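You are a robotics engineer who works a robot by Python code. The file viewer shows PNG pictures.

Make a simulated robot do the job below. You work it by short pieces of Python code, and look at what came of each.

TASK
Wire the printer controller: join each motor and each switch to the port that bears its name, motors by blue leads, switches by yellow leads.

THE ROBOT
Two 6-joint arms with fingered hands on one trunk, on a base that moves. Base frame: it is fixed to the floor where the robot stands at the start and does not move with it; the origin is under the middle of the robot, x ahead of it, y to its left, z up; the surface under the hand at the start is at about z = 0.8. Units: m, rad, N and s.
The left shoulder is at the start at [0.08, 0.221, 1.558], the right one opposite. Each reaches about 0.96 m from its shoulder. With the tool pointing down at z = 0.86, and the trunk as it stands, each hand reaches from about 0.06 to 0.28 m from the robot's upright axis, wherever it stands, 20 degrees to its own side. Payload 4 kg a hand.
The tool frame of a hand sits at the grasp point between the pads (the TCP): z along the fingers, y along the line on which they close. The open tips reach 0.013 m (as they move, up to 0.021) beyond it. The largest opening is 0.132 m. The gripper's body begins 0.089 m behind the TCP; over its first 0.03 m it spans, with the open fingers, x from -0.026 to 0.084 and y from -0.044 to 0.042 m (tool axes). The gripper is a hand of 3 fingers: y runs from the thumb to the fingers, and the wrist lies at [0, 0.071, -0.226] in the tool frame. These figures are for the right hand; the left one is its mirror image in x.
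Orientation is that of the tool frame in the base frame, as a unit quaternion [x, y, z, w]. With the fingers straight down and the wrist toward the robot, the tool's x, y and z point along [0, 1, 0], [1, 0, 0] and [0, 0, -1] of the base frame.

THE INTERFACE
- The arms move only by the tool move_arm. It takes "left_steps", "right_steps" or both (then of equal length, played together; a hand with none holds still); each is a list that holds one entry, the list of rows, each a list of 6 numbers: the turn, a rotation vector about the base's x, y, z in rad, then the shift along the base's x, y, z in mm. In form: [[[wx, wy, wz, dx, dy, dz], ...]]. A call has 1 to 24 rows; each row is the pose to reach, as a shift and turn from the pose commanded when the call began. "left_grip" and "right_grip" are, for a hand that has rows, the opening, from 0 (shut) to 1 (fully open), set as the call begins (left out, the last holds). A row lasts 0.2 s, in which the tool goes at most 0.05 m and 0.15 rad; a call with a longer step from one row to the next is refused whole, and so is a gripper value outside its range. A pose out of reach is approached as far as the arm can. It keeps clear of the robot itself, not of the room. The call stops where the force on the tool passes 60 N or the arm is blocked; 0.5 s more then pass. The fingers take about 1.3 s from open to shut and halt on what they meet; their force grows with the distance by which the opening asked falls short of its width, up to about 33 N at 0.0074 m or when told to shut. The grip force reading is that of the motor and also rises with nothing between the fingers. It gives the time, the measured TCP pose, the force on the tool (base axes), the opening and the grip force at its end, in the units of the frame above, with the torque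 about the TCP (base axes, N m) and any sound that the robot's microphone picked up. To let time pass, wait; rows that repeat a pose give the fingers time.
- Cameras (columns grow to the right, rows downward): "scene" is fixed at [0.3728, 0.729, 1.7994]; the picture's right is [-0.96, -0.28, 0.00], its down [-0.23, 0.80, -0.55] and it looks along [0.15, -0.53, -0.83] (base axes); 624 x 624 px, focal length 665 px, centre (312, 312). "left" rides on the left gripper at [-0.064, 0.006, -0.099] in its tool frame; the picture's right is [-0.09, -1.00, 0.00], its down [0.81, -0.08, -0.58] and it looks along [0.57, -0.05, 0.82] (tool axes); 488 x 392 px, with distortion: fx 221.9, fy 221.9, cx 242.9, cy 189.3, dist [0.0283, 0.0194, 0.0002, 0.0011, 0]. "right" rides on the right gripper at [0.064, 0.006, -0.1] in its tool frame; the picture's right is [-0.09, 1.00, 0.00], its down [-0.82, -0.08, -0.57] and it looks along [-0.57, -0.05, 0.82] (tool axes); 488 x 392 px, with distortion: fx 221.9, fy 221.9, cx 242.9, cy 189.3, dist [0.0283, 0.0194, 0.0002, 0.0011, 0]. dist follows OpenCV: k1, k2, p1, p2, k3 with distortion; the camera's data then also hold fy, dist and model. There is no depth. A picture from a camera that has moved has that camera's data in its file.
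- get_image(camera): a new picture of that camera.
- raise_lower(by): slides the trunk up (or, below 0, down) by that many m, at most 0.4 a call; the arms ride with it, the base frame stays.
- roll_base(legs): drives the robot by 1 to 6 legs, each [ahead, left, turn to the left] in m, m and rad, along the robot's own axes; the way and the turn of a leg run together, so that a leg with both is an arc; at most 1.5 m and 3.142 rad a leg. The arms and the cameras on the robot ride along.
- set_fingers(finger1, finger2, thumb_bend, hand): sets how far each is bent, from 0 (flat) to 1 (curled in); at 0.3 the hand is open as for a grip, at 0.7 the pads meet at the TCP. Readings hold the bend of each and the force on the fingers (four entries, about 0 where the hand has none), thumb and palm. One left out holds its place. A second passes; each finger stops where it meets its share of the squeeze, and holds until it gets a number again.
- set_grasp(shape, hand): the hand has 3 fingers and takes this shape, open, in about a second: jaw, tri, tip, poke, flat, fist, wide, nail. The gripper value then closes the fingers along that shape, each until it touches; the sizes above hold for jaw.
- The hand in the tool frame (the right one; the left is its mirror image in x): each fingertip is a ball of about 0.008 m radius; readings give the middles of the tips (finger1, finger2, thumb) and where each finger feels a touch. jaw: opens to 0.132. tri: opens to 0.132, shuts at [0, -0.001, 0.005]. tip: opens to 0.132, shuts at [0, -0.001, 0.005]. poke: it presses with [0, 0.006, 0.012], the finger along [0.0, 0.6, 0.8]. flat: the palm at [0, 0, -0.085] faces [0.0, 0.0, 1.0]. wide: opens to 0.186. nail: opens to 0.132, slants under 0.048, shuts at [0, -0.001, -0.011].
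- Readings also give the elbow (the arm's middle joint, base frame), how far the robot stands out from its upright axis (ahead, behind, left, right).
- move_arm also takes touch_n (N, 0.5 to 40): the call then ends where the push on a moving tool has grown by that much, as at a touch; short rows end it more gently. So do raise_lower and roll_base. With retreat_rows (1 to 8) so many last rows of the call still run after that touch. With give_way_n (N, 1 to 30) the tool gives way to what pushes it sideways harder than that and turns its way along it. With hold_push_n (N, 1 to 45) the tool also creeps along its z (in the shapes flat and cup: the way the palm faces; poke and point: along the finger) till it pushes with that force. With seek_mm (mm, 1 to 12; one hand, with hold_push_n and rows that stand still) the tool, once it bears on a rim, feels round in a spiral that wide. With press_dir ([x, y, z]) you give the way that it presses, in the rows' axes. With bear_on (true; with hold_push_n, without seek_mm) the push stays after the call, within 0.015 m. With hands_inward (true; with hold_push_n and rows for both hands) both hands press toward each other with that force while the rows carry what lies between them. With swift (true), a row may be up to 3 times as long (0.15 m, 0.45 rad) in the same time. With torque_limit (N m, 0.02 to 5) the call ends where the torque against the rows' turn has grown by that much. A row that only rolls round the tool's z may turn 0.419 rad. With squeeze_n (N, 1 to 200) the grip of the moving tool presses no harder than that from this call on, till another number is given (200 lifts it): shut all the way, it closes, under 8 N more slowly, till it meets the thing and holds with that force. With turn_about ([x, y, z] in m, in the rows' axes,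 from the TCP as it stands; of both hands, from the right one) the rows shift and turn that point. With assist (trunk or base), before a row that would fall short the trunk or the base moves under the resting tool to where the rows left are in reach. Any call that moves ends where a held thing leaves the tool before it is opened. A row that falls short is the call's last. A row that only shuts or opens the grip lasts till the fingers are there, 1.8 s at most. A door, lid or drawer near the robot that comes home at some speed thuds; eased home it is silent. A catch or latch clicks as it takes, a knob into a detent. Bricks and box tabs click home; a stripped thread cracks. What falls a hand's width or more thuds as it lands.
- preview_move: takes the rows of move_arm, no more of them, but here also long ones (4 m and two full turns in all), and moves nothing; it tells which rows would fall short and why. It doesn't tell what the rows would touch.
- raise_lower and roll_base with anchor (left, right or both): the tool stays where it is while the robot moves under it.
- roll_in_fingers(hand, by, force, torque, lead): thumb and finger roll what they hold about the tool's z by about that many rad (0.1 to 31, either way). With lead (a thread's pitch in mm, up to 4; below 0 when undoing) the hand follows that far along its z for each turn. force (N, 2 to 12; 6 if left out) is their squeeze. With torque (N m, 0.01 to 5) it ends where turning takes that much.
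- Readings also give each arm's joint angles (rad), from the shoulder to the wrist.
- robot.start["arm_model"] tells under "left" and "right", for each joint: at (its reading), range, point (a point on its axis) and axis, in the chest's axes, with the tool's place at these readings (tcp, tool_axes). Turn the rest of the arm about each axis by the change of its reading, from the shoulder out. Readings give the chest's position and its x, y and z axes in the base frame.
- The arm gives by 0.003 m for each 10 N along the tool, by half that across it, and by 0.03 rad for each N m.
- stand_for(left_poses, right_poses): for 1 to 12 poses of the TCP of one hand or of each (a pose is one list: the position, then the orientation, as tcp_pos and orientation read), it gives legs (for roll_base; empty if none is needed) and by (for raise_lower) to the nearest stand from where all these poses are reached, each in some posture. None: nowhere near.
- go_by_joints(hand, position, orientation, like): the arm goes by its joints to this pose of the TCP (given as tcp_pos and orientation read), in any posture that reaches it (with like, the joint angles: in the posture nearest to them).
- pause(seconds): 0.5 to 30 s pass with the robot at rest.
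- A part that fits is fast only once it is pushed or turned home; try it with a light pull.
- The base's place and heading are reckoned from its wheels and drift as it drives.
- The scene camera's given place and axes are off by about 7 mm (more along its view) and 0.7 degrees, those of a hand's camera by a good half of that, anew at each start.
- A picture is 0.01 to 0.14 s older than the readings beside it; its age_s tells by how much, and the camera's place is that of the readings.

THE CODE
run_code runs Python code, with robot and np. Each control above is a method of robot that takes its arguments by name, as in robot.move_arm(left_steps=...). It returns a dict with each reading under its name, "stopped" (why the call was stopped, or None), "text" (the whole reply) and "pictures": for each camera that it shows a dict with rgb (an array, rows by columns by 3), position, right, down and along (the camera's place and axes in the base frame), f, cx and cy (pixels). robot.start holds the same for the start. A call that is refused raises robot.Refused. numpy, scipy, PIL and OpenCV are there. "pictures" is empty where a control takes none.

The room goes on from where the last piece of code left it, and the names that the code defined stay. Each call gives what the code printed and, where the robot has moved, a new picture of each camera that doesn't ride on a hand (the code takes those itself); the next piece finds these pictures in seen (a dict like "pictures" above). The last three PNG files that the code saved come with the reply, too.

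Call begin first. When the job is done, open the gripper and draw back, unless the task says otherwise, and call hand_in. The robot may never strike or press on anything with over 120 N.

Request:
begin()

```text
The code runs in /workdir/runs/start0.
time_s: 0.0
left_tcp_pos: [0.2701, 0.6016, 0.9413]
left_orientation: [0.707, 0.707, -0.002, 0.0]
left_wrist_force: [-0.4, 0.3, -0.5]
left_torque: [-0.01, -0.01, 0.02]
left_width: 0.1318
left_grip_force: 0.0
left_shape: jaw
left_bend: [0.3, 0.3, 0.3]
left_finger forces: [0.0, 0.0, 0.1, 0.0, 0.0, 0.0]
left_fingertips: [[-0.0118, 0.0734, 0.0045], [0.0126, 0.0742, 0.0049], [-0.0002, -0.0746, 0.0039]]
left_joint angles: [0.972, 0.215, 0.0, 1.377, -0.609, -1.957, -1.101]
left_elbow: [0.1458, 0.3163, 1.2008]
right_tcp_pos: [0.6006, -0.2202, 0.9422]
right_orientation: [0.706, 0.708, -0.001, 0.001]
right_wrist_force: [0.4, -0.5, 0.1]
right_torque: [0.01, -0.02, 0.01]
right_width: 0.1319
right_grip_force: 0.1
right_shape: jaw
right_bend: [0.3, 0.3, 0.3]
right_finger forces: [0.1, 0.1, 0.0, 0.0, 0.0, 0.0]
right_fingertips: [[0.0121, 0.0742, 0.0047], [-0.0119, 0.0735, 0.0051], [0.0012, -0.0748, 0.0048]]
right_joint angles: [0.0, 0.682, 0.0, 0.639, 0.0, -2.018, 0.0]
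right_elbow: [0.3469, -0.221, 1.2901]
trunk travel left (down, up): [-0.811, 0.029]
robot x, y, heading: [0.0019, 0.0041, -0.001]
stands out: [0.726, 0.29, 0.655, 0.291]
chest position: [0.0039, 0.0011, 1.5592]
chest axes: [[1.0, 0.0, -0.0025], [0.0, 1.0, -0.0009], [0.0025, 0.0009, 1.0]]
at 0 s; pictures: scene
```

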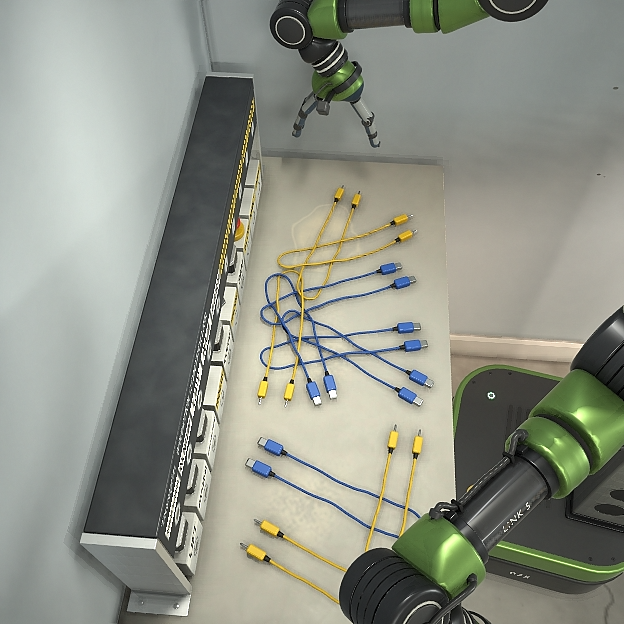

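```python
from PIL import Image
import cv2, json
def save(p,name,scale=1):
    im=Image.fromarray(p['rgb'])
    if scale!=1: im=im.resize((int(im.width*scale),int(im.height*scale)),Image.LANCZOS)
    im.save(name)
print(robot.start.keys())
for c in ['scene','left','right']:
    r=robot.get_image(camera=c)
    p=r['pictures'][c]
    print(c,{k:v for k,v in p.items() if k!='rgb'})
    save(p,c+'.png',2)
print(robot.start['arm_model'])
```

```text
dict_keys(['stopped', 'text', 'time_s', 'left_tcp_pos', 'left_orientation', 'left_wrist_force', 'left_torque', 'left_width', 'left_grip_force', 'left_shape', 'left_bend', 'left_finger forces', 'left_fingertips', 'left_joint angles', 'left_elbow', 'right_tcp_pos', 'right_orientation', 'right_wrist_force', 'right_torque', 'right_width', 'right_grip_force', 'right_shape', 'right_bend', 'right_finger forces', 'right_fingertips', 'right_joint angles', 'right_elbow', 'trunk travel left (down, up)', 'robot x, y, heading', 'stands out', 'chest position', 'chest axes', 'pictures', 'arm_model'])
scene {'position': array([0.3728, 0.729 , 1.7994]), 'right': array([-0.9606, -0.2778,  0.    ]), 'down': array([-0.2316,  0.8007, -0.5525]), 'along': array([ 0.1535, -0.5307, -0.8335]), 'f': 665.0, 'cx': 312.0, 'cy': 312.0, 'age_s': 0.032}
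left {'position': array([0.2772, 0.5368, 1.0412]), 'right': array([-0.9955, -0.0947,  0.0014]), 'down': array([-0.0767,  0.8143,  0.5753]), 'along': array([-0.0557,  0.5727, -0.8179]), 'f': 221.9, 'cx': 242.9, 'cy': 189.3, 'fy': 221.9, 'dist': array([0.0283, 0.0194, 0.0002, 0.0011, 0.    ]), 'model': 'radial', 'age_s': 0.018}
right {'position': array([ 0.6066, -0.156 ,  1.0416]), 'right': array([ 0.9957, -0.0932, -0.0024]), 'down': array([-0.0748, -0.8138,  0.5764]), 'along': array([-0.0557, -0.5737, -0.8172]), 'f': 221.9, 'cx': 242.9, 'cy': 189.3, 'fy': 221.9, 'dist': array([0.0283, 0.0194, 0.0002, 0.0011, 0.    ]), 'model': 'radial', 'age_s': 0.02}
{'left': {'at': [0.97302, 0.2138, 0.0, 1.37637, -0.60929, -1.95617, -1.1013], 'range': [[-1.8675, 1.8675], [-1.15192, 2.16421], [0.0, 0.0], [0.03491, 2.56563], [-2.86234, 2.86234], [-2.00713, 2.00713], [-3.00197, 3.00197]], 'point': [[0.0758, 0.2194, 0.1041], [0.076, 0.2194, 0.0005], [0.0898, 0.2393, -0.1094], [0.1426, 0.3162, -0.3576], [0.2047, 0.4073, -0.3932], [0.3356, 0.5995, -0.3882], [0.2908, 0.5995, -0.442]], 'axis': [[-0.0025, -0.0009, 1.0], [0.8266, -0.5628, 0.0016], [0.0, 0.0, 0.0], [0.8266, -0.5628, 0.0016], [-0.5627, -0.8264, -0.0216], [0.6855, -0.4519, -0.5708], [0.6396, -0.0007, 0.7687]], 'slides': [False, False, False, False, False, False, False], 'tcp': [0.2658, 0.5997, -0.6141], 'tool_axes': [[0.0, 1.0, 0.0009], [1.0, 0.0, 0.0041], [0.0041, 0.0009, -1.0]]}, 'right': {'at': [0.0, 0.68225, 0.0, 0.63897, 0.0, -2.01812, 0.0], 'range': [[-1.8675, 1.8675], [-1.15192, 2.16421], [0.0, 0.0], [0.03491, 2.56563], [-2.86234, 2.86234], [-2.00713, 2.00713], [-3.00197, 3.00197]], 'point': [[0.0758, -0.2223, 0.1037], [0.076, -0.2222, 0.0001], [0.1472, -0.2221, -0.087], [0.3426, -0.222, -0.2663], [0.4395, -0.2219, -0.3298],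 [0.665, -0.2219, -0.3867], [0.6202, -0.2219, -0.4405]], 'axis': [[0.0025, 0.0009, -1.0], [0.0, -1.0, -0.0009], [0.0, 0.0, 0.0], [0.0, -1.0, -0.0009], [0.9697, 0.0002, -0.2444], [0.0, -1.0, -0.0008], [-0.6398, 0.0006, -0.7686]], 'slides': [False, False, False, False, False, False, False], 'tcp': [0.5952, -0.2217, -0.6126], 'tool_axes': [[0.0, 1.0, 0.0008], [1.0, 0.0, 0.0039], [0.0039, 0.0008, -1.0]]}}
at 0 s; pictures: scene.png, left.png, right.png
```

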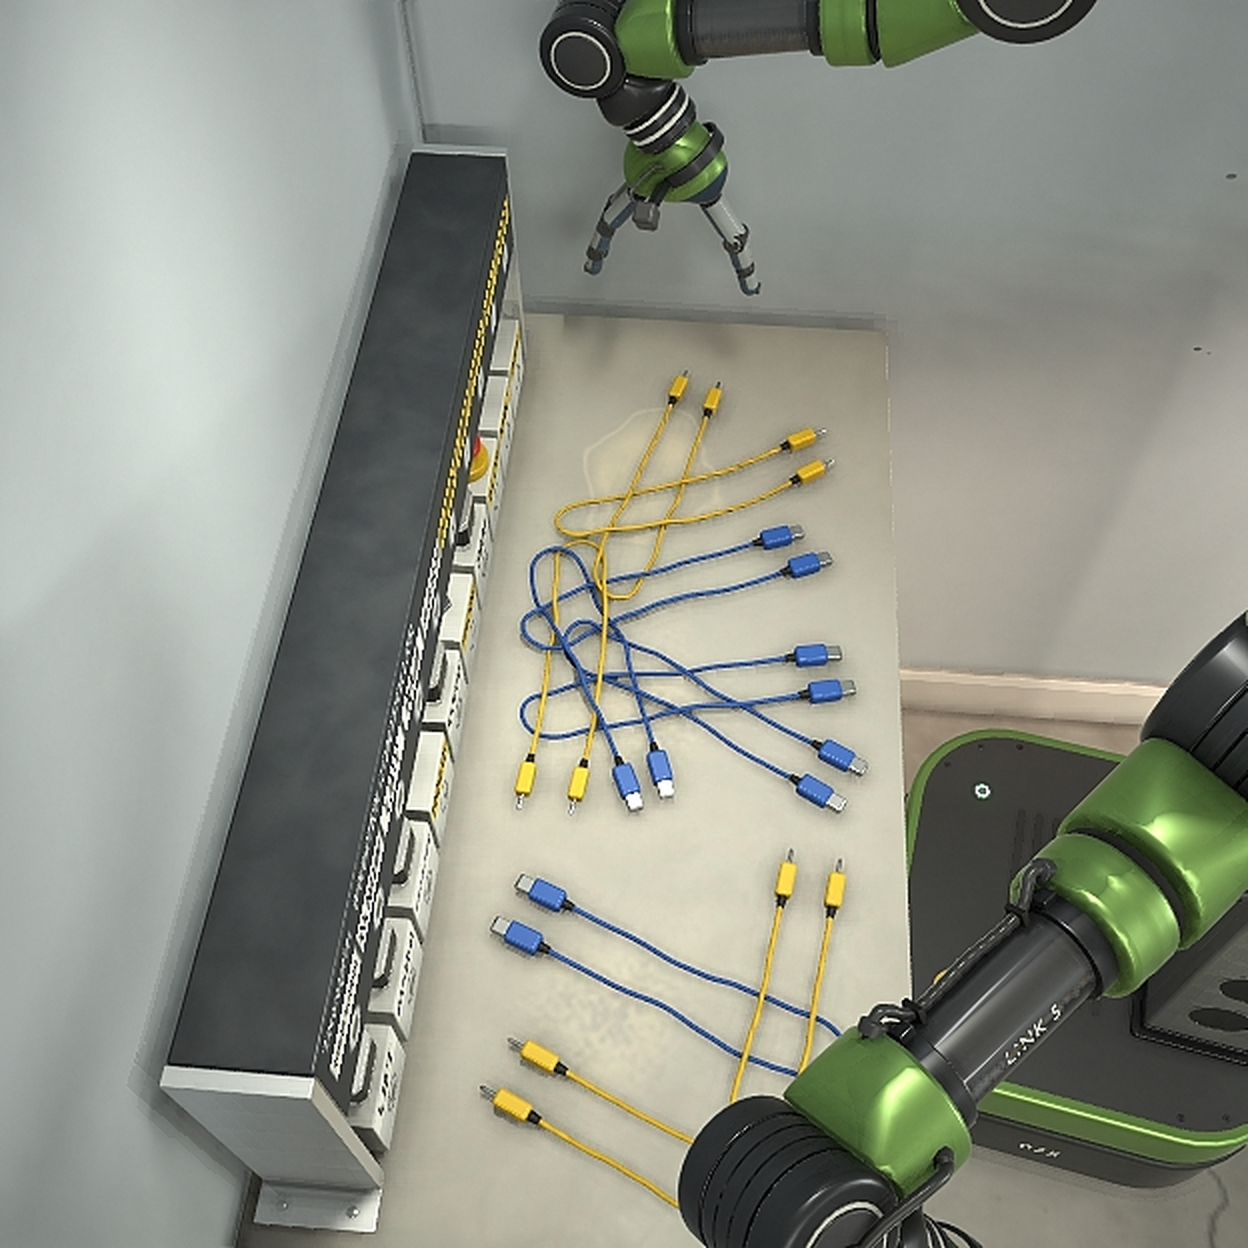

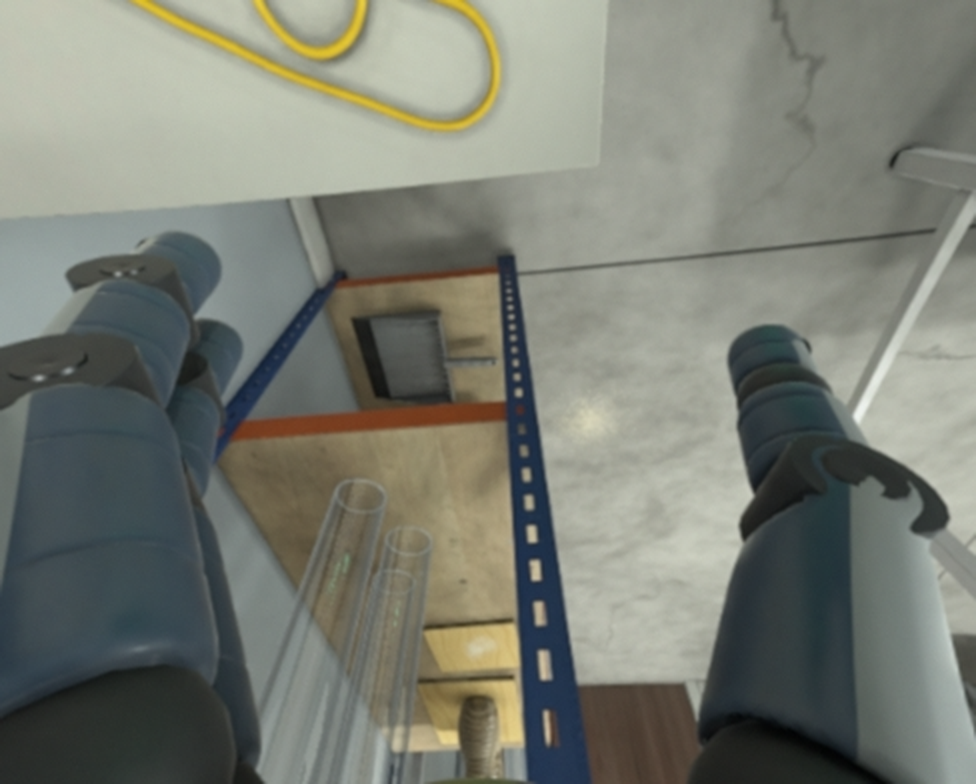

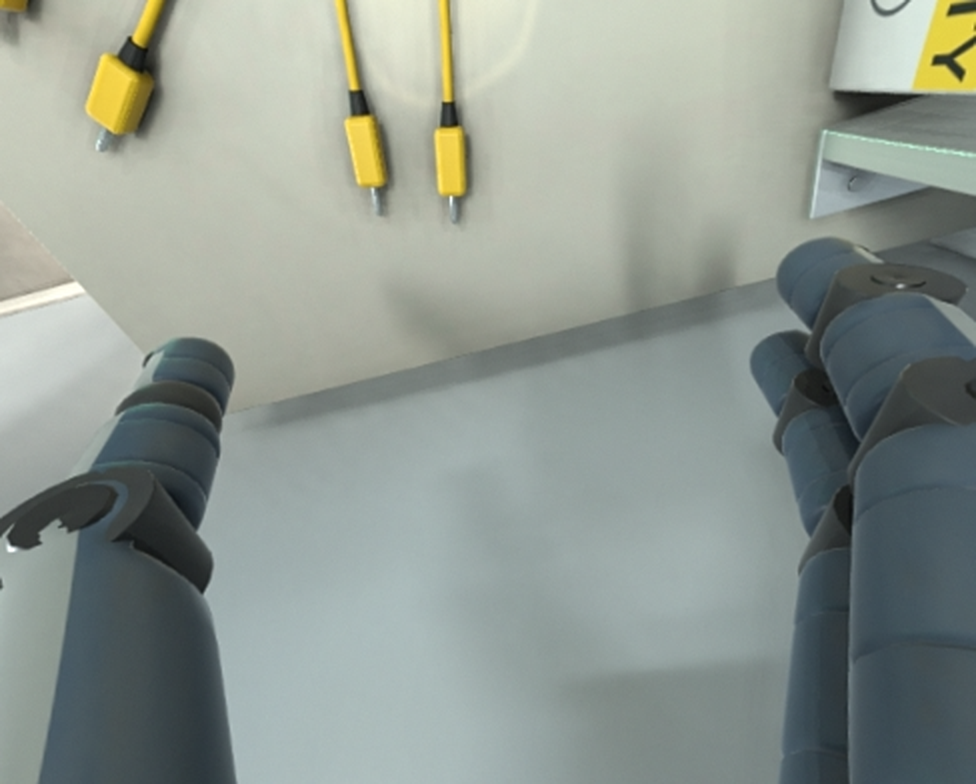

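```python
from scipy.spatial.transform import Rotation as Rot
np.set_printoptions(precision=4,suppress=True,linewidth=150)
def ray(p,u,v):
    if 'dist' in p:
        K=np.array([[p['f'],0,p['cx']],[0,p['fy'],p['cy']],[0,0,1]])
        x,y=cv2.undistortPoints(np.array([[[u,v]]],float),K,np.array(p['dist']))[0,0]
    else:
        x,y=(u-p['cx'])/p['f'],(v-p['cy'])/p['f']
    d=np.array(p['along'])+x*np.array(p['right'])+y*np.array(p['down'])
    return np.array(p['position']),d/np.linalg.norm(d)
def onz(p,u,v,z=0.8):
    o,d=ray(p,u,v); return o+d*(z-o[2])/d[2]
def onx(p,u,v,x):
    o,d=ray(p,u,v); return o+d*(x-o[0])/d[0]
def proj(p,P):
    P=np.atleast_2d(P)-np.array(p['position'])
    c=np.stack([P@p['right'],P@p['down'],P@p['along']],1)
    x=c[:,0]/c[:,2];y=c[:,1]/c[:,2]
    if 'dist' in p:
        k1,k2,p1,p2,k3=p['dist']; r2=x*x+y*y; f=1+k1*r2+k2*r2*r2+k3*r2**3
        x,y=x*f+2*p1*x*y+p2*(r2+2*x*x), y*f+p1*(r2+2*y*y)+2*p2*x*y
    return np.stack([p['f']*x+p['cx'],p.get('fy',p['f'])*y+p['cy']],1)
def tri(obs):
    A=np.zeros((3,3));b=np.zeros(3)
    for p,u,v in obs:
        o,d=ray(p,u,v); M=np.eye(3)-np.outer(d,d); A+=M;b+=M@o
    P=np.linalg.solve(A,b)
    return P,[np.round(proj(p,P)[0]-[u,v],1) for p,u,v in obs]
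S0=robot.get_image(camera='scene')['pictures']['scene']
R0=robot.get_image(camera='right')['pictures']['right']
L0=robot.get_image(camera='left')['pictures']['left']
for n,(u,v) in dict(tabFR=(888,330),tabBR=(530,315),tabF=(910,1000),foot1=(378,1230),foot2=(256,1222),box=(385,1150),boxR=(524,370),y1=(680,387),y2=(712,400),y3=(803,440),b1=(777,537),b=(820,793),bl=(520,935),yl=(512,1103)).items():
    print(n,onz(S0,u/2,v/2))
print(tri([(S0,680/2,387/2),(R0,451/2,160/2)]))
print(tri([(S0,712/2,400/2),(R0,366/2,150/2)]))
print(tri([(S0,803/2,440/2),(R0,120/2,92/2)]))
print(onz(L0,300,82),onz(L0,0,110))
im=Image.fromarray(S0['rgb']).crop((60,60,290,624)).rotate(-90,expand=True); im=im.resize((im.width*3,im.height*3),Image.LANCZOS); im.save('a.png')
```

```text
tabFR [ 0.3925 -0.3427  0.8   ]
tabBR [ 0.7628 -0.259   0.8   ]
tabF [0.2531 0.3614 0.8   ]
foot1 [0.5806 0.6236 0.8   ]
foot2 [0.6639 0.6423 0.8   ]
box [0.5956 0.5731 0.8   ]
boxR [ 0.7434 -0.1808  0.8   ]
y1 [ 0.5826 -0.2025  0.8   ]
y2 [ 0.5468 -0.1941  0.8   ]
y3 [ 0.4471 -0.1672  0.8   ]
b1 [ 0.4457 -0.0419  0.8   ]
b [0.3535 0.2093 0.8   ]
bl [0.5539 0.395  0.8   ]
yl [0.5189 0.5171 0.8   ]
(array([ 0.5834, -0.1928,  0.8089]), [array([-1.4,  0.2]), array([-2.7,  1.6])])
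(array([ 0.5462, -0.1846,  0.8094]), [array([-0.6,  0.2]), array([-1. ,  0.8])])
(array([ 0.4475, -0.1565,  0.8099]), [array([-0.8,  0.5]), array([-1.4,  1.6])])
[0.2171 0.5719 0.8   ] [0.5154 0.6309 0.8   ]
at 0 s; pictures: a.png
```

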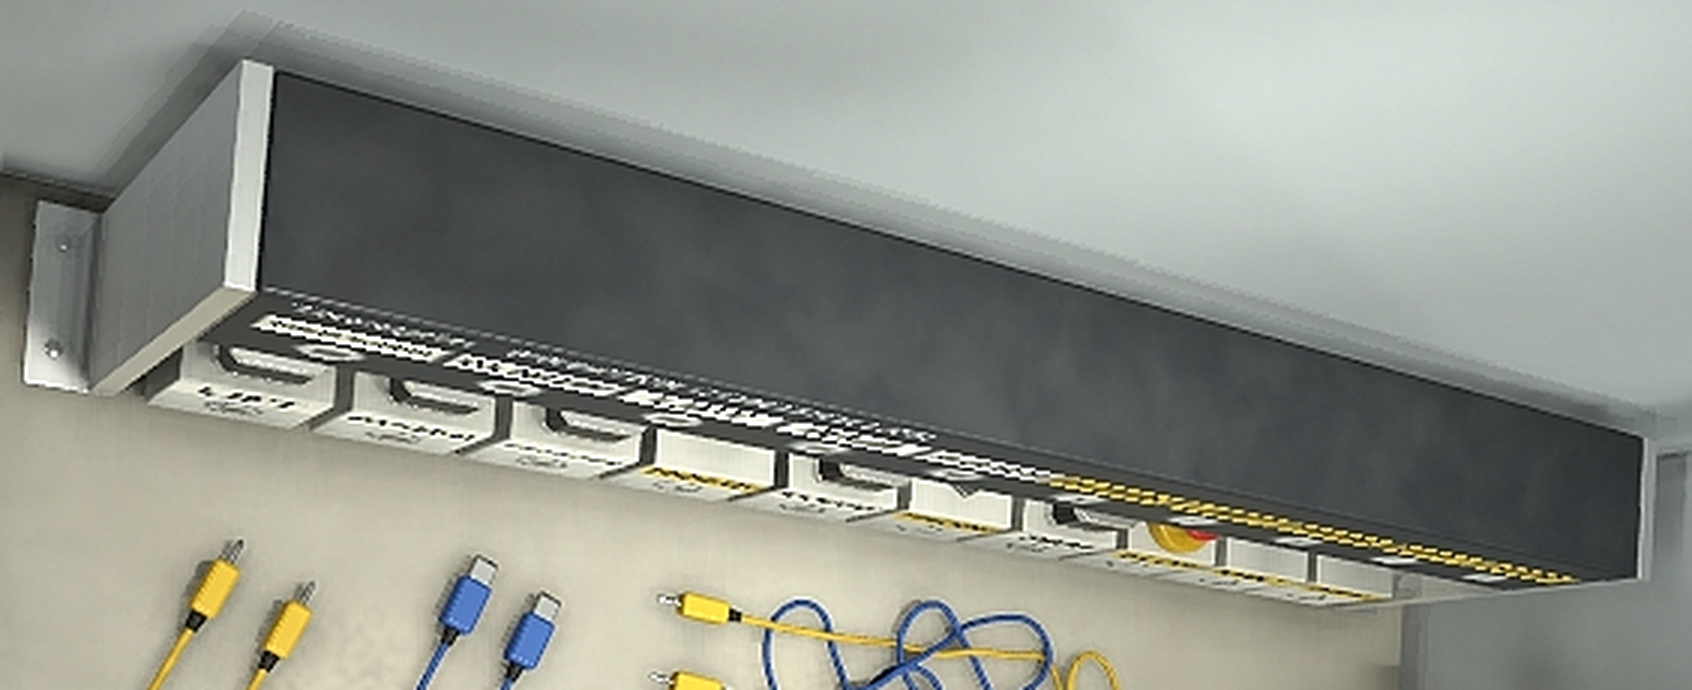

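```python
from scipy.optimize import least_squares
AM=robot.start['arm_model']
ST=dict(robot.start)
def upd(r):
    global ST
    for k,v in r.items():
        if k not in('pictures',): ST[k]=v
    return r
def pose(h):
    return np.array(ST[h+'_tcp_pos']),Rot.from_quat(ST[h+'_orientation']).as_matrix()
def fk_chest(h,q):
    m=AM[h]; R=np.eye(3); t=np.zeros(3); pts=[]
    for i in range(7):
        a=np.array(m['axis'][i]); p=np.array(m['point'][i])
        pts.append(R@p+t)
        if np.linalg.norm(a)<.5: continue
        Ri=Rot.from_rotvec(a/np.linalg.norm(a)*(q[i]-m['at'][i])).as_matrix()
        t=R@(p-Ri@p)+t; R=R@Ri
    return R@np.array(m['tcp'])+t, R@np.array(m['tool_axes']).T, np.array(pts)
def fk(h,q,chest=None):
    P,R,pts=fk_chest(h,q)
    if chest is None: c=np.array(ST['chest position']); C=np.array(ST['chest axes']).T
    else: c,C=chest
    return C@P+c,C@R,pts@C.T+c
IDX=[0,1,3,4,5,6]
def ik(h,P,R,q0=None,chest=None):
    if q0 is None: q0=ST[h+'_joint angles']
    rg=np.array(AM[h]['range'])[IDX]
    x0=np.clip(np.array(q0)[IDX],rg[:,0]+1e-3,rg[:,1]-1e-3)
    def f(x):
        q=np.zeros(7);q[IDX]=x
        p,r,_=fk(h,q,chest)
        return np.r_[(p-P)*5,Rot.from_matrix(r@R.T).as_rotvec()]
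    s=least_squares(f,x0,bounds=(rg[:,0],rg[:,1]),max_nfev=60)
    q=np.zeros(7);q[IDX]=s.x
    return q,np.linalg.norm(s.fun)
def ikall(h,P,R,chest=None,n=14):
    rg=np.array(AM[h]['range']); out=[]; rs=np.random.RandomState(0)
    for i in range(n):
        q0=rs.uniform(rg[:,0],rg[:,1]); q0[0]*=.3; q0[1]=.3;q0[3]=1.3
        q,e=ik(h,P,R,q0,chest)
        if e<2e-3 and not any(np.abs(q-o).max()<.05 for o in out): out.append(q)
    return out
def Rz(a): return Rot.from_rotvec([0,0,a]).as_matrix()
def Rtool(h,yaw,tilt=0,roll=0):
    # plug points along yaw; tilt: fingers lean forward (toward the plug's tip)
    f=np.array([np.cos(tilt),0,np.sin(tilt)]); z=np.array([np.sin(tilt),0,-np.cos(tilt)])
    x=-f if h=='right' else f
    R=np.stack([x,np.cross(z,x),z],1)
    return Rz(yaw)@Rot.from_rotvec([roll,0,0]).as_matrix()@R
for h in['left','right']:
    print(fk(h,ST[h+'_joint angles'])[0],pose(h)[0])
yaw=np.radians(11)
for h,P in [('right',[0.55,-0.1,0.95]),('right',[0.65,0.1,0.85]),('right',[0.6,0.45,0.85]),('left',[0.5,0.45,0.95]),('left',[0.6,0.2,0.85])]:
  for tilt in [0,0.4,0.8]:
    print(h,P,tilt,[np.round(q,2) for q in ikall(h,np.array(P),Rtool(h,yaw,tilt),n=8)])
```

```text
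[0.269  0.6006 0.9446] [0.2701 0.6016 0.9413]
[ 0.5975 -0.2212  0.9452] [ 0.6006 -0.2202  0.9422]
right [0.55, -0.1, 0.95] 0 [array([-0.4 ,  0.32,  0.  ,  1.25, -0.69, -1.7 , -1.41]), array([-0.4 ,  0.32,  0.  ,  1.25,  2.45,  1.7 ,  1.73])]
right [0.55, -0.1, 0.95] 0.4 [array([-0.44,  0.08,  0.  ,  1.52, -0.78, -1.45, -1.14]), array([-0.44,  0.08,  0.  ,  1.52,  2.36,  1.45,  2.  ])]
right [0.55, -0.1, 0.95] 0.8 [array([-0.49, -0.1 ,  0.  ,  1.56, -1.  , -1.17, -0.69]), array([-0.49, -0.1 ,  0.  ,  1.56,  2.14,  1.17,  2.46])]
right [0.65, 0.1, 0.85] 0 []
right [0.65, 0.1, 0.85] 0.4 []
right [0.65, 0.1, 0.85] 0.8 []
right [0.6, 0.45, 0.85] 0 []
right [0.6, 0.45, 0.85] 0.4 []
right [0.6, 0.45, 0.85] 0.8 []
left [0.5, 0.45, 0.95] 0 [array([ 0.35,  0.22,  0.  ,  1.39, -0.69, -1.49, -1.72]), array([0.35, 0.22, 0.  , 1.39, 2.45, 1.49, 1.42])]
left [0.5, 0.45, 0.95] 0.4 [array([ 0.39, -0.01,  0.  ,  1.62, -0.67, -1.16, -1.49]), array([ 0.39, -0.01,  0.  ,  1.62,  2.47,  1.16,  1.65])]
left [0.5, 0.45, 0.95] 0.8 [array([ 0.44, -0.19,  0.  ,  1.64, -0.82, -0.73, -1.09]), array([ 0.44, -0.19,  0.  ,  1.64,  2.32,  0.73,  2.05])]
left [0.6, 0.2, 0.85] 0 []
left [0.6, 0.2, 0.85] 0.4 [array([-0.23,  0.32,  0.  ,  0.89, -0.82, -1.31, -0.73]), array([-0.23,  0.32,  0.  ,  0.89,  2.32,  1.31,  2.41])]
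left [0.6, 0.2, 0.85] 0.8 [array([-0.31,  0.19,  0.  ,  0.91, -1.13, -1.16, -0.23]), array([-0.31,  0.19,  0.  ,  0.91,  2.02,  1.16,  2.91])]
at 0 s; pictures: none, as the robot has not moved
```

```python
def mv(h,rows,grip=None,**kw):
    a={h+'_steps':[[list(map(float,r)) for r in rows]]}
    if grip is not None: a[h+'_grip']=float(np.clip(grip,0,1))
    r=upd(robot.move_arm(**a,**kw))
    if r['stopped']: print('STOPPED:',r['stopped'])
    return r
def go(h,P=None,R=None,step=0.04,rstep=0.13,grip=None,**kw):
    for it in range(6):
        P0,R0_=pose(h)
        Pt=P0 if P is None else np.array(P,float); Rt=R0_ if R is None else R
        P=Pt;R=Rt
        d=Pt-P0; w=Rot.from_matrix(Rt@R0_.T).as_rotvec()
        n=int(max(1,np.ceil(np.linalg.norm(d)/step),np.ceil(np.linalg.norm(w)/rstep)))
        rows=[np.r_[w*(i/n),d*1000*(i/n)] for i in range(1,min(n,24)+1)]
        r=mv(h,rows,grip,**kw)
        if n<=24 or r['stopped']: break
    P1,R1=pose(h)
    e=np.linalg.norm(P1-P); er=np.linalg.norm(Rot.from_matrix(R@R1.T).as_rotvec())
    if (e>0.004 or er>0.03) and not r['stopped']: print('OFF',h,round(e,4),round(er,3),r['text'][:300])
    return r
def pic(c,name=None,scale=2):
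    r=robot.get_image(camera=c); p=r['pictures'][c]
    if name: save(p,name,scale)
    return p
def saveup(p,name,scale=2):
    im=Image.fromarray(p['rgb'][::-1,::-1]); im=im.resize((int(im.width*scale),int(im.height*scale)),Image.LANCZOS); im.save(name)
r=go('right',[0.53,-0.12,1.0])
r=go('right',[0.53,-0.10,1.0],Rtool('right',yaw,0.5))
print(r['text'])
p=pic('right'); saveup(p,'a.png',2.5)
```

```text
OFF right 0.1342 0.0 time_s: 0.7
left_tcp_pos: [0.2705, 0.6013, 0.9413]
left_orientation: [0.707, 0.707, -0.002, 0.0]
left_wrist_force: [0.2, -0.9, 0.7]
left_torque: [0.0, -0.01, 0.01]
left_width: 0.1318
left_grip_force: 0.0
left_shape: jaw
left_bend: [0.3, 0.3, 0.3]
left_finger forces: [0.1, 0.0, 0.0, 0.0, 0.0, 0.0]
le
OFF right 0.1482 1.79 time_s: 1.6
left_tcp_pos: [0.2705, 0.6013, 0.9412]
left_orientation: [0.707, 0.707, -0.002, 0.0]
left_wrist_force: [0.1, -0.6, -0.6]
left_torque: [0.0, -0.01, -0.01]
left_width: 0.1318
left_grip_force: 0.2
left_shape: jaw
left_bend: [0.3, 0.3, 0.3]
left_finger forces: [0.0, 0.0, 0.0, 0.0, 0.0, 0.1]

time_s: 1.6
left_tcp_pos: [0.2705, 0.6013, 0.9412]
left_orientation: [0.707, 0.707, -0.002, 0.0]
left_wrist_force: [0.1, -0.6, -0.6]
left_torque: [0.0, -0.01, -0.01]
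left_width: 0.1318
left_grip_force: 0.2
left_shape: jaw
left_bend: [0.3, 0.3, 0.3]
left_finger forces: [0.0, 0.0, 0.0, 0.0, 0.0, 0.1]
left_fingertips: [[-0.0118, 0.0734, 0.0045], [0.0126, 0.0742, 0.0049], [-0.0002, -0.0746, 0.0039]]
left_joint angles: [0.972, 0.215, 0.0, 1.375, -0.609, -1.958, -1.101]
left_elbow: [0.1458, 0.3163, 1.2008]
right_tcp_pos: [0.5996, -0.2178, 0.943]
right_orientation: [0.699, 0.715, -0.003, 0.004]
right_wrist_force: [-1.5, -0.6, 0.0]
right_torque: [-0.03, 0.01, 0.05]
right_width: 0.1319
right_grip_force: 0.1
right_shape: jaw
right_bend: [0.3, 0.3, 0.3]
right_finger forces: [0.0, 0.1, 0.0, 0.1, 0.0, 0.1]
right_fingertips: [[0.0121, 0.0742, 0.0047], [-0.0119, 0.0735, 0.0051], [0.0012, -0.0748, 0.0048]]
right_joint angles: [-0.01, 0.681, 0.0, 0.641, -0.016, -2.016, -0.01]
right_elbow: [0.3451, -0.2176, 1.2919]
right hand out of reach, approached as far as the arm can: row 1 (row 1: joint 5 at its end (1 is at the shoulder); short by 0.009 m and 0.105 rad)
right joints allow a turn about the tool's z of: [2.967, -2.967]
trunk travel left (down, up): [-0.811, 0.029]
robot x, y, heading: [0.0019, 0.0041, -0.001]
stands out: [0.726, 0.29, 0.654, 0.292]
chest position: [0.0039, 0.0012, 1.5592]
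chest axes: [[1.0, 0.0, -0.0026], [0.0, 1.0, -0.001], [0.0026, 0.001, 1.0]]
at 2 s; pictures: scene, a.png
```

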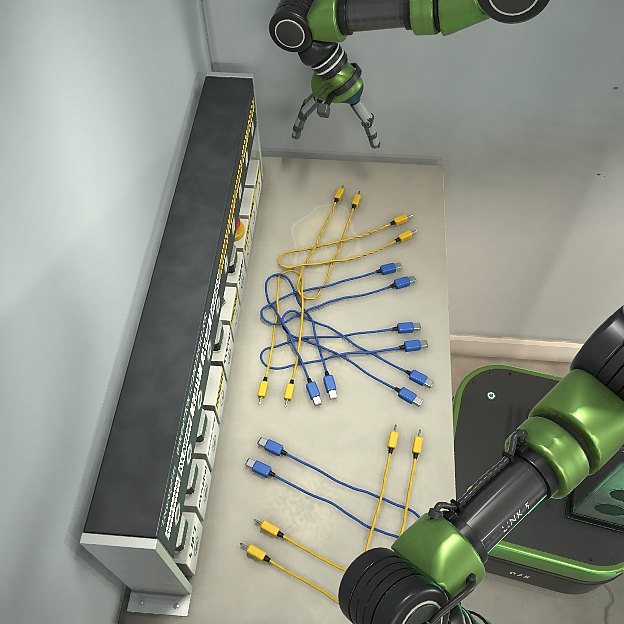

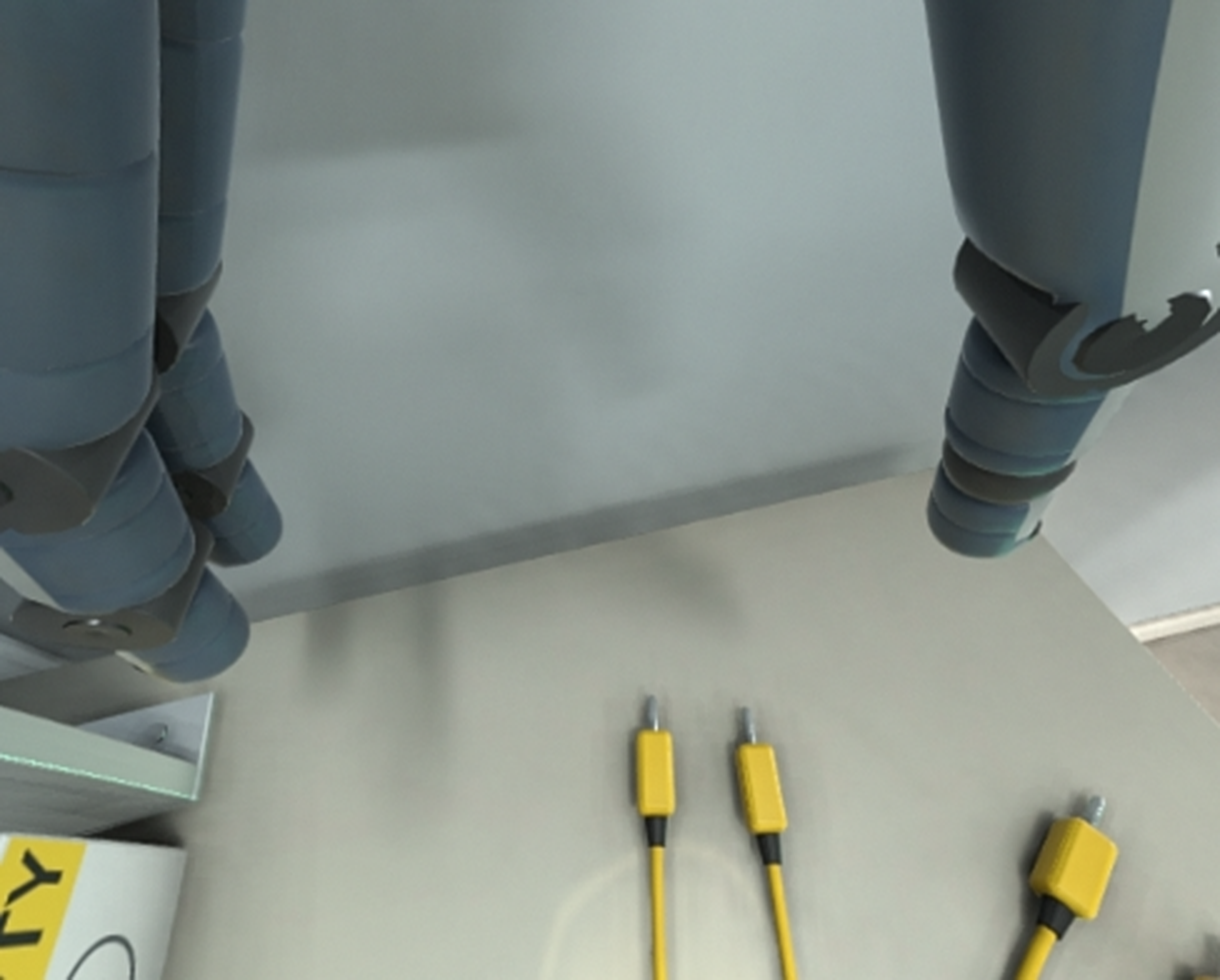

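```python
def qnow(h): return np.array(ST[h+'_joint angles'])
def runpath(h,poses,grip=None,**kw):
    # poses: list of (P,R) in base frame, dense enough
    for k in range(0,len(poses),24):
        P0,R0_=pose(h)
        rows=[np.r_[Rot.from_matrix(R@R0_.T).as_rotvec(),(P-P0)*1000] for P,R in poses[k:k+24]]
        r=mv(h,rows,grip,**kw)
        if r['stopped'] or 'out of reach' in r['text']:
            print([l for l in r['text'].split('\n') if 'reach' in l or 'stop' in l]); break
    return r
def jpath(h,P,R,q1=None,step=0.035,rstep=0.12):
    q0=qnow(h)
    if q1 is None:
        q1,e=ik(h,np.array(P),R)
        assert e<5e-3,('ik',e,q1)
    Pa,Ra=pose(h); fa=fk(h,q0); fb=fk(h,q1)
    ea=Pa-fa[0]; eb=np.array(P)-fb[0]
    ra=Rot.from_matrix(Ra@fa[1].T).as_rotvec(); rb=Rot.from_matrix(R@fb[1].T).as_rotvec()
    out=[];last=(Pa,Ra);N=400; prev=None
    for s in np.linspace(0,1,N+1)[1:]:
        p,r,_=fk(h,q0+(q1-q0)*s); p=p+ea*(1-s)+eb*s; r=Rot.from_rotvec(ra*(1-s)+rb*s).as_matrix()@r
        if np.linalg.norm(p-last[0])>step or Rot.from_matrix(r@last[1].T).magnitude()>rstep:
            out.append(prev); last=prev
        prev=(p,r)
    out.append(prev)
    return out,q1
path,q1=jpath('right',[0.53,-0.10,1.0],Rtool('right',yaw,0.5))
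print(q1); print(np.array([p for p,r in path]))
r=runpath('right',path)
print(pose('right'),qnow('right'))
p=pic('right'); saveup(p,'a.png',2.5)
```

```text
[-0.4749 -0.0273  0.      1.7507 -0.8058 -1.5018 -1.1384]
[[ 0.6032 -0.2075  0.9361]
 [ 0.6056 -0.1972  0.9308]
 [ 0.6068 -0.1867  0.9272]
 [ 0.6068 -0.1764  0.9251]
 [ 0.6055 -0.1662  0.9246]
 [ 0.603  -0.1563  0.9255]
 [ 0.5992 -0.1469  0.9279]
 [ 0.5942 -0.1381  0.9316]
 [ 0.5882 -0.1299  0.9367]
 [ 0.5811 -0.1225  0.9431]
 [ 0.5731 -0.116   0.9508]
 [ 0.5643 -0.1105  0.9598]
 [ 0.5548 -0.106   0.9701]
 [ 0.5447 -0.1027  0.9817]
 [ 0.5342 -0.1005  0.9947]
 [ 0.53   -0.1     1.    ]]
(array([ 0.5291, -0.0985,  0.9991]), array([[-0.8654, -0.193 ,  0.4625],
       [-0.1698,  0.9812,  0.0918],
       [-0.4715,  0.0009, -0.8819]])) [-0.475 -0.028  0.     1.758 -0.801 -1.511 -1.148]
at 5 s; pictures: scene, a.png
```

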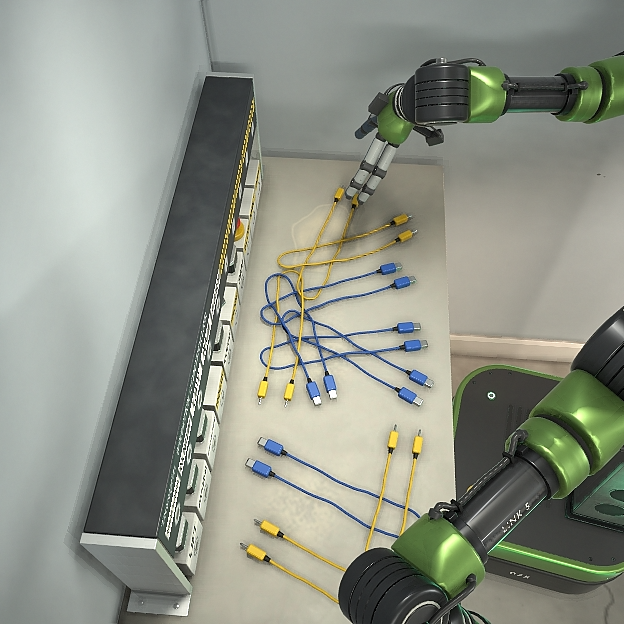

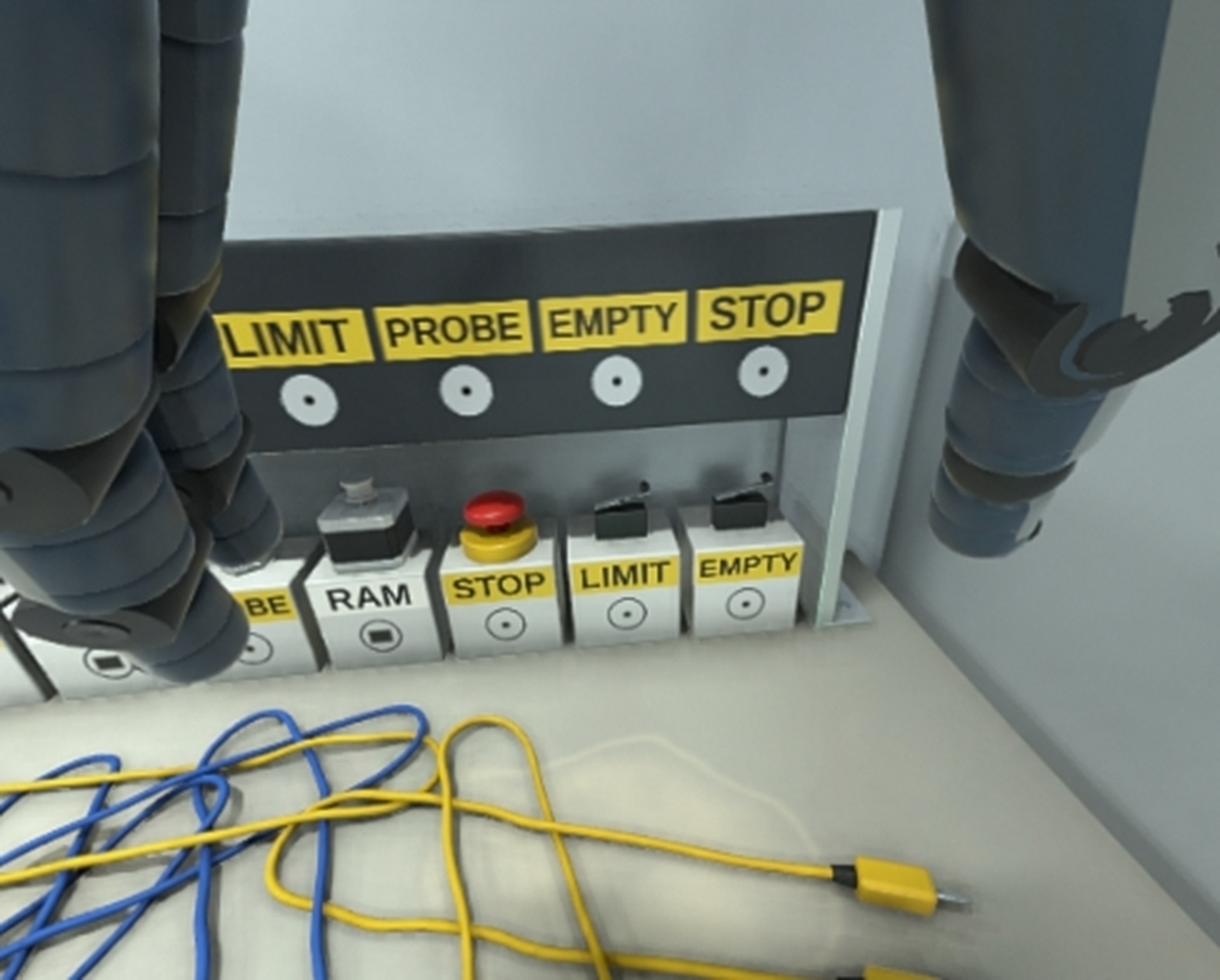

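```python
SURV=[('right',p,pose('right'))]
nv=np.array([np.cos(yaw),np.sin(yaw),0]); lv=np.array([-np.sin(yaw),np.cos(yaw),0])
def W(n,l,z): return n*nv+l*lv+np.array([0,0,z])
def T(P): return np.array([P@nv,P@lv,P[2]])
path,q1=jpath('left',W(0.5,0.36,1.02),Rtool('left',yaw,0.5))
print(q1); print(np.array([p for p,r in path])[::3])
r=runpath('left',path)
p=pic('left'); saveup(p,'a.png',2.5); SURV.append(('left',p,pose('left')))
r=go('left',W(0.5,0.2,1.02))
p=pic('left'); saveup(p,'b.png',2.5); SURV.append(('left',p,pose('left')))
r=go('left',W(0.5,0.33,1.02))
r=go('right',W(0.5,-0.02,1.02))
p=pic('right'); saveup(p,'c.png',2.5); SURV.append(('right',p,pose('right')))
```

```text
[ 0.5061 -0.2485  0.      2.0234 -0.5749 -1.1594 -1.6357]
[[0.286  0.594  0.94  ]
 [0.3302 0.5663 0.9444]
 [0.3693 0.5307 0.9606]
 [0.4019 0.4878 0.9888]
 [0.4221 0.4488 1.02  ]]
at 14 s; pictures: scene, a.png, b.png, c.png
```

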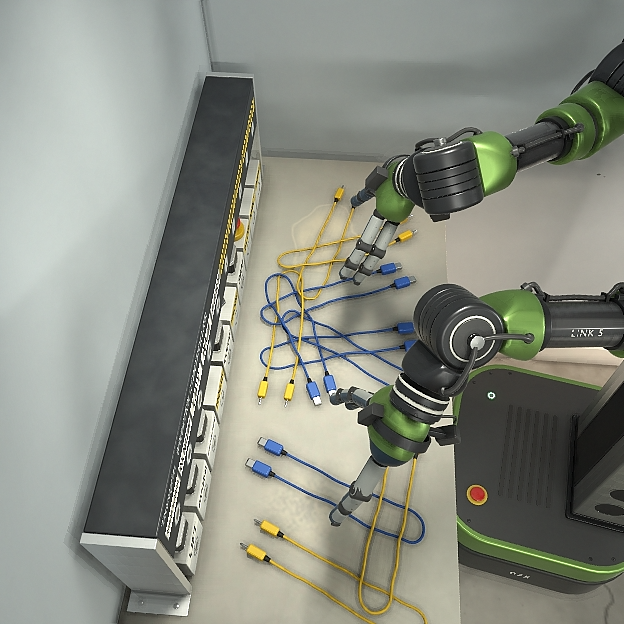

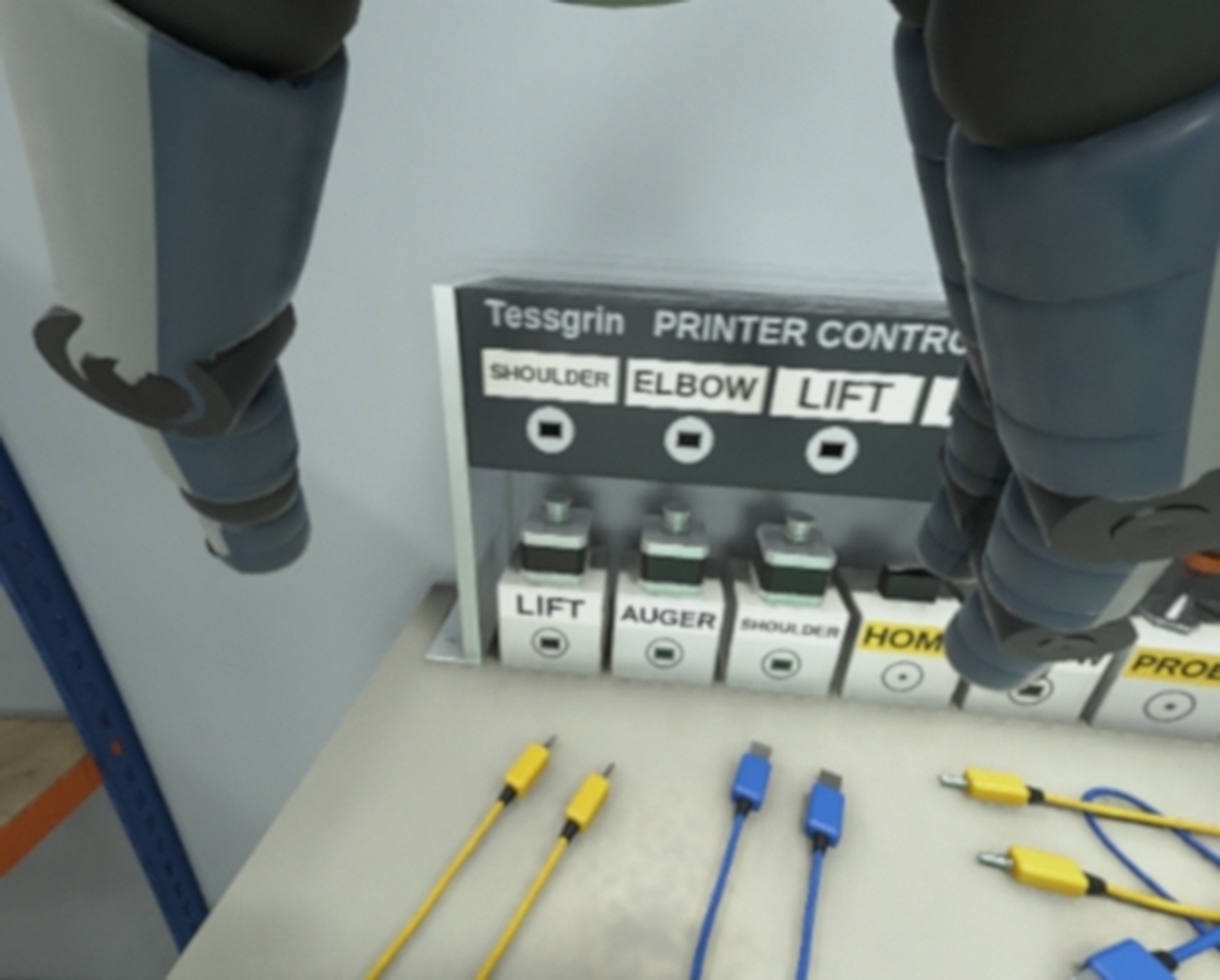

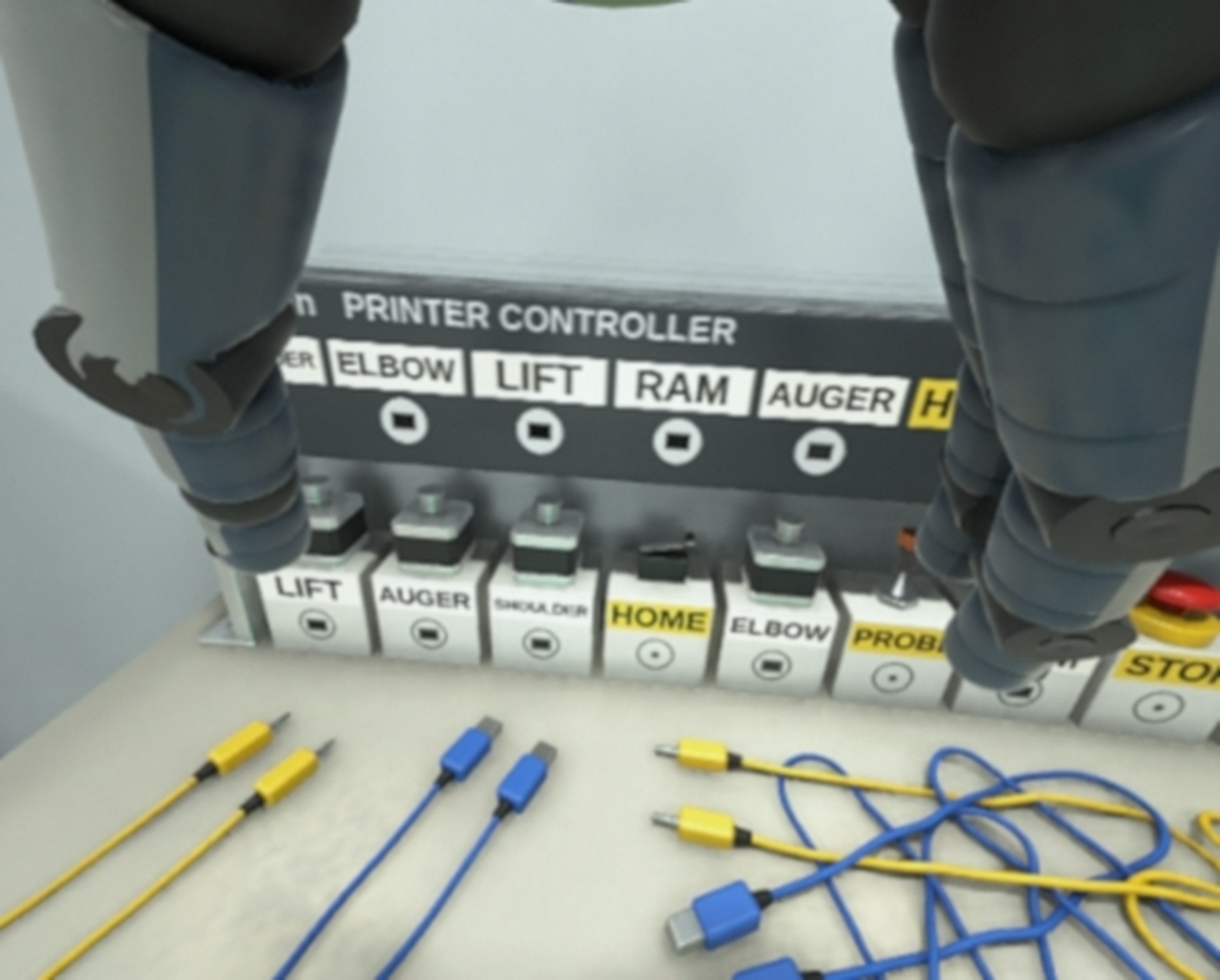

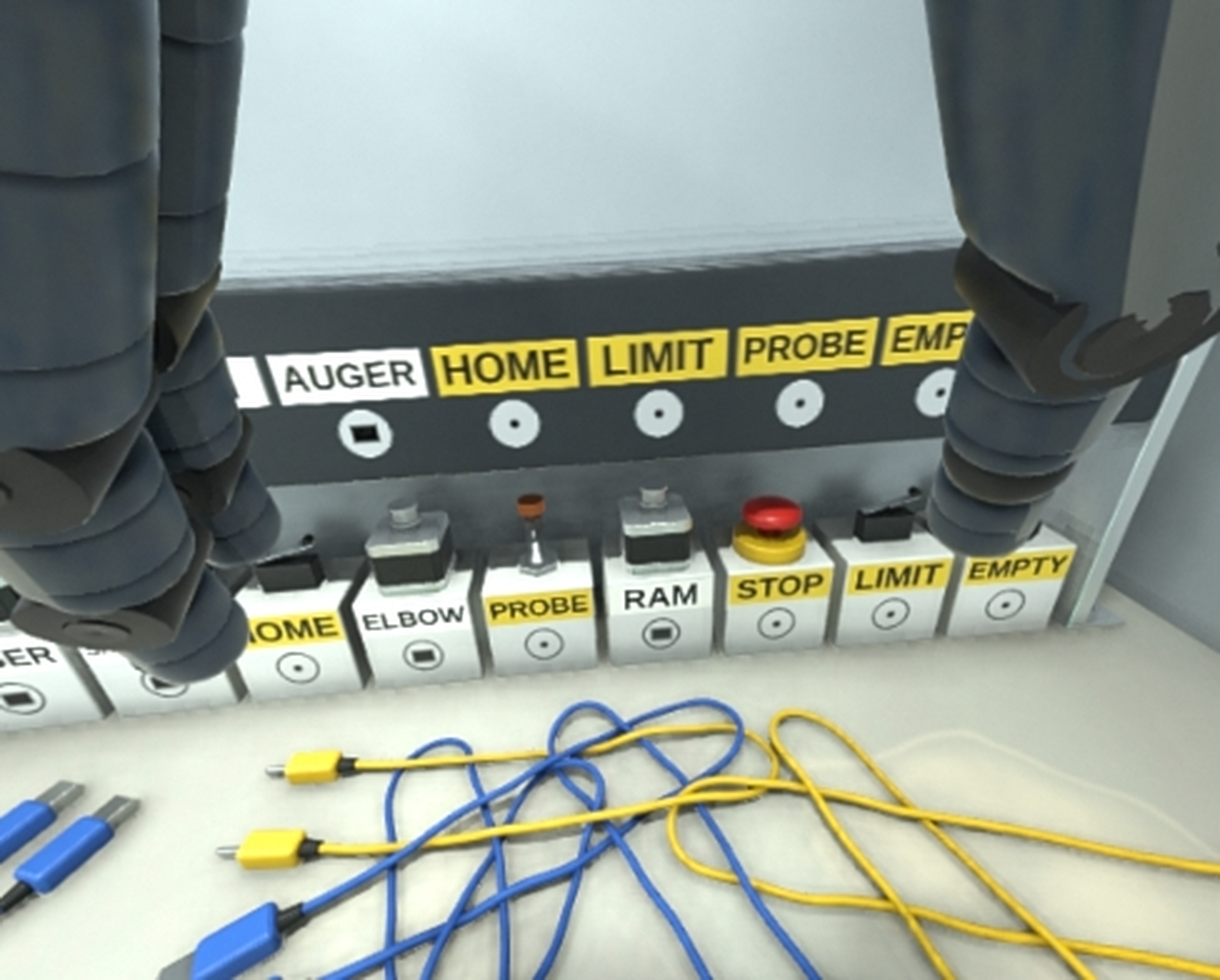

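```python
def U(u,v,s=2.5): return (487.5-u/s+0.0, 391.5-v/s+0.0)
pR1,pL1,pL2,pR2=[s[1] for s in SURV]
def t2(a,ua,b,ub):
    P,e=tri([(a,*U(*ua)),(b,*U(*ub))]); return T(P),e
print('U6',t2(pR1,(309,400),pR2,(659,413)))
print('U7',t2(pR1,(466,391),pR2,(800,403)))
print('U1',t2(pL1,(689,439),pL2,(404,421)))
print('U2',t2(pL1,(832,450),pL2,(540,431)))
print('U4',t2(pR2,(366,433),pL2,(819,451)))
print('D0',t2(pL1,(550,643),pL2,(317,624)))
print('D2',t2(pL1,(782,664),pL2,(541,644)))
print('D4',t2(pR2,(425,656),pL2,(772,665)))
print('D6',t2(pR1,(381,636),pR2,(661,633)))
print('D9',t2(pR1,(745,603),pR2,(1005,605)))
print('D9 bottom',t2(pR1,(795,628),pR2,(1051,628)))
print('top',T(onx(pR1,*U(876,210),0.745)))
print('estop',t2(pR1,(495,505),pR2,(772,510)))
```

```text
U6 (array([ 0.6858, -0.0589,  0.984 ]), [array([0. , 0.3]), array([-0. , -0.2])])
U7 (array([ 0.6853, -0.1364,  0.9841]), [array([-0. ,  0.2]), array([ 0. , -0.2])])
U1 (array([0.694 , 0.3293, 0.9745]), [array([-0. , -0.4]), array([0. , 0.4])])
U2 (array([0.6947, 0.2507, 0.9739]), [array([-0. , -0.2]), array([-0. ,  0.2])])
U4 (array([0.6873, 0.0966, 0.98  ]), [array([-0.3, -2.9]), array([-0.5,  2.8])])
D0 (array([0.6925, 0.4079, 0.8223]), [array([-0. , -0.3]), array([-0.1,  0.2])])
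D2 (array([0.6929, 0.2511, 0.8217]), [array([-0. , -0.5]), array([-0.1,  0.5])])
D4 (array([0.6879, 0.096 , 0.8282]), [array([-0. , -1.5]), array([-0.1,  1.4])])
D6 (array([ 0.6866, -0.0593,  0.8321]), [array([-0.1,  0.3]), array([-0. , -0.3])])
D9 (array([ 0.6844, -0.292 ,  0.8333]), [array([-0. , -0.1]), array([0., 0.])])
D9 bottom (array([ 0.6801, -0.3255,  0.8133]), [array([0. , 0.3]), array([-0.1, -0.3])])
top [ 0.6923 -0.3428  1.0555]
estop (array([ 0.7123, -0.1373,  0.9045]), [array([-0. ,  0.1]), array([-0. , -0.1])])
at 14 s; pictures: none, as the robot has not moved
```

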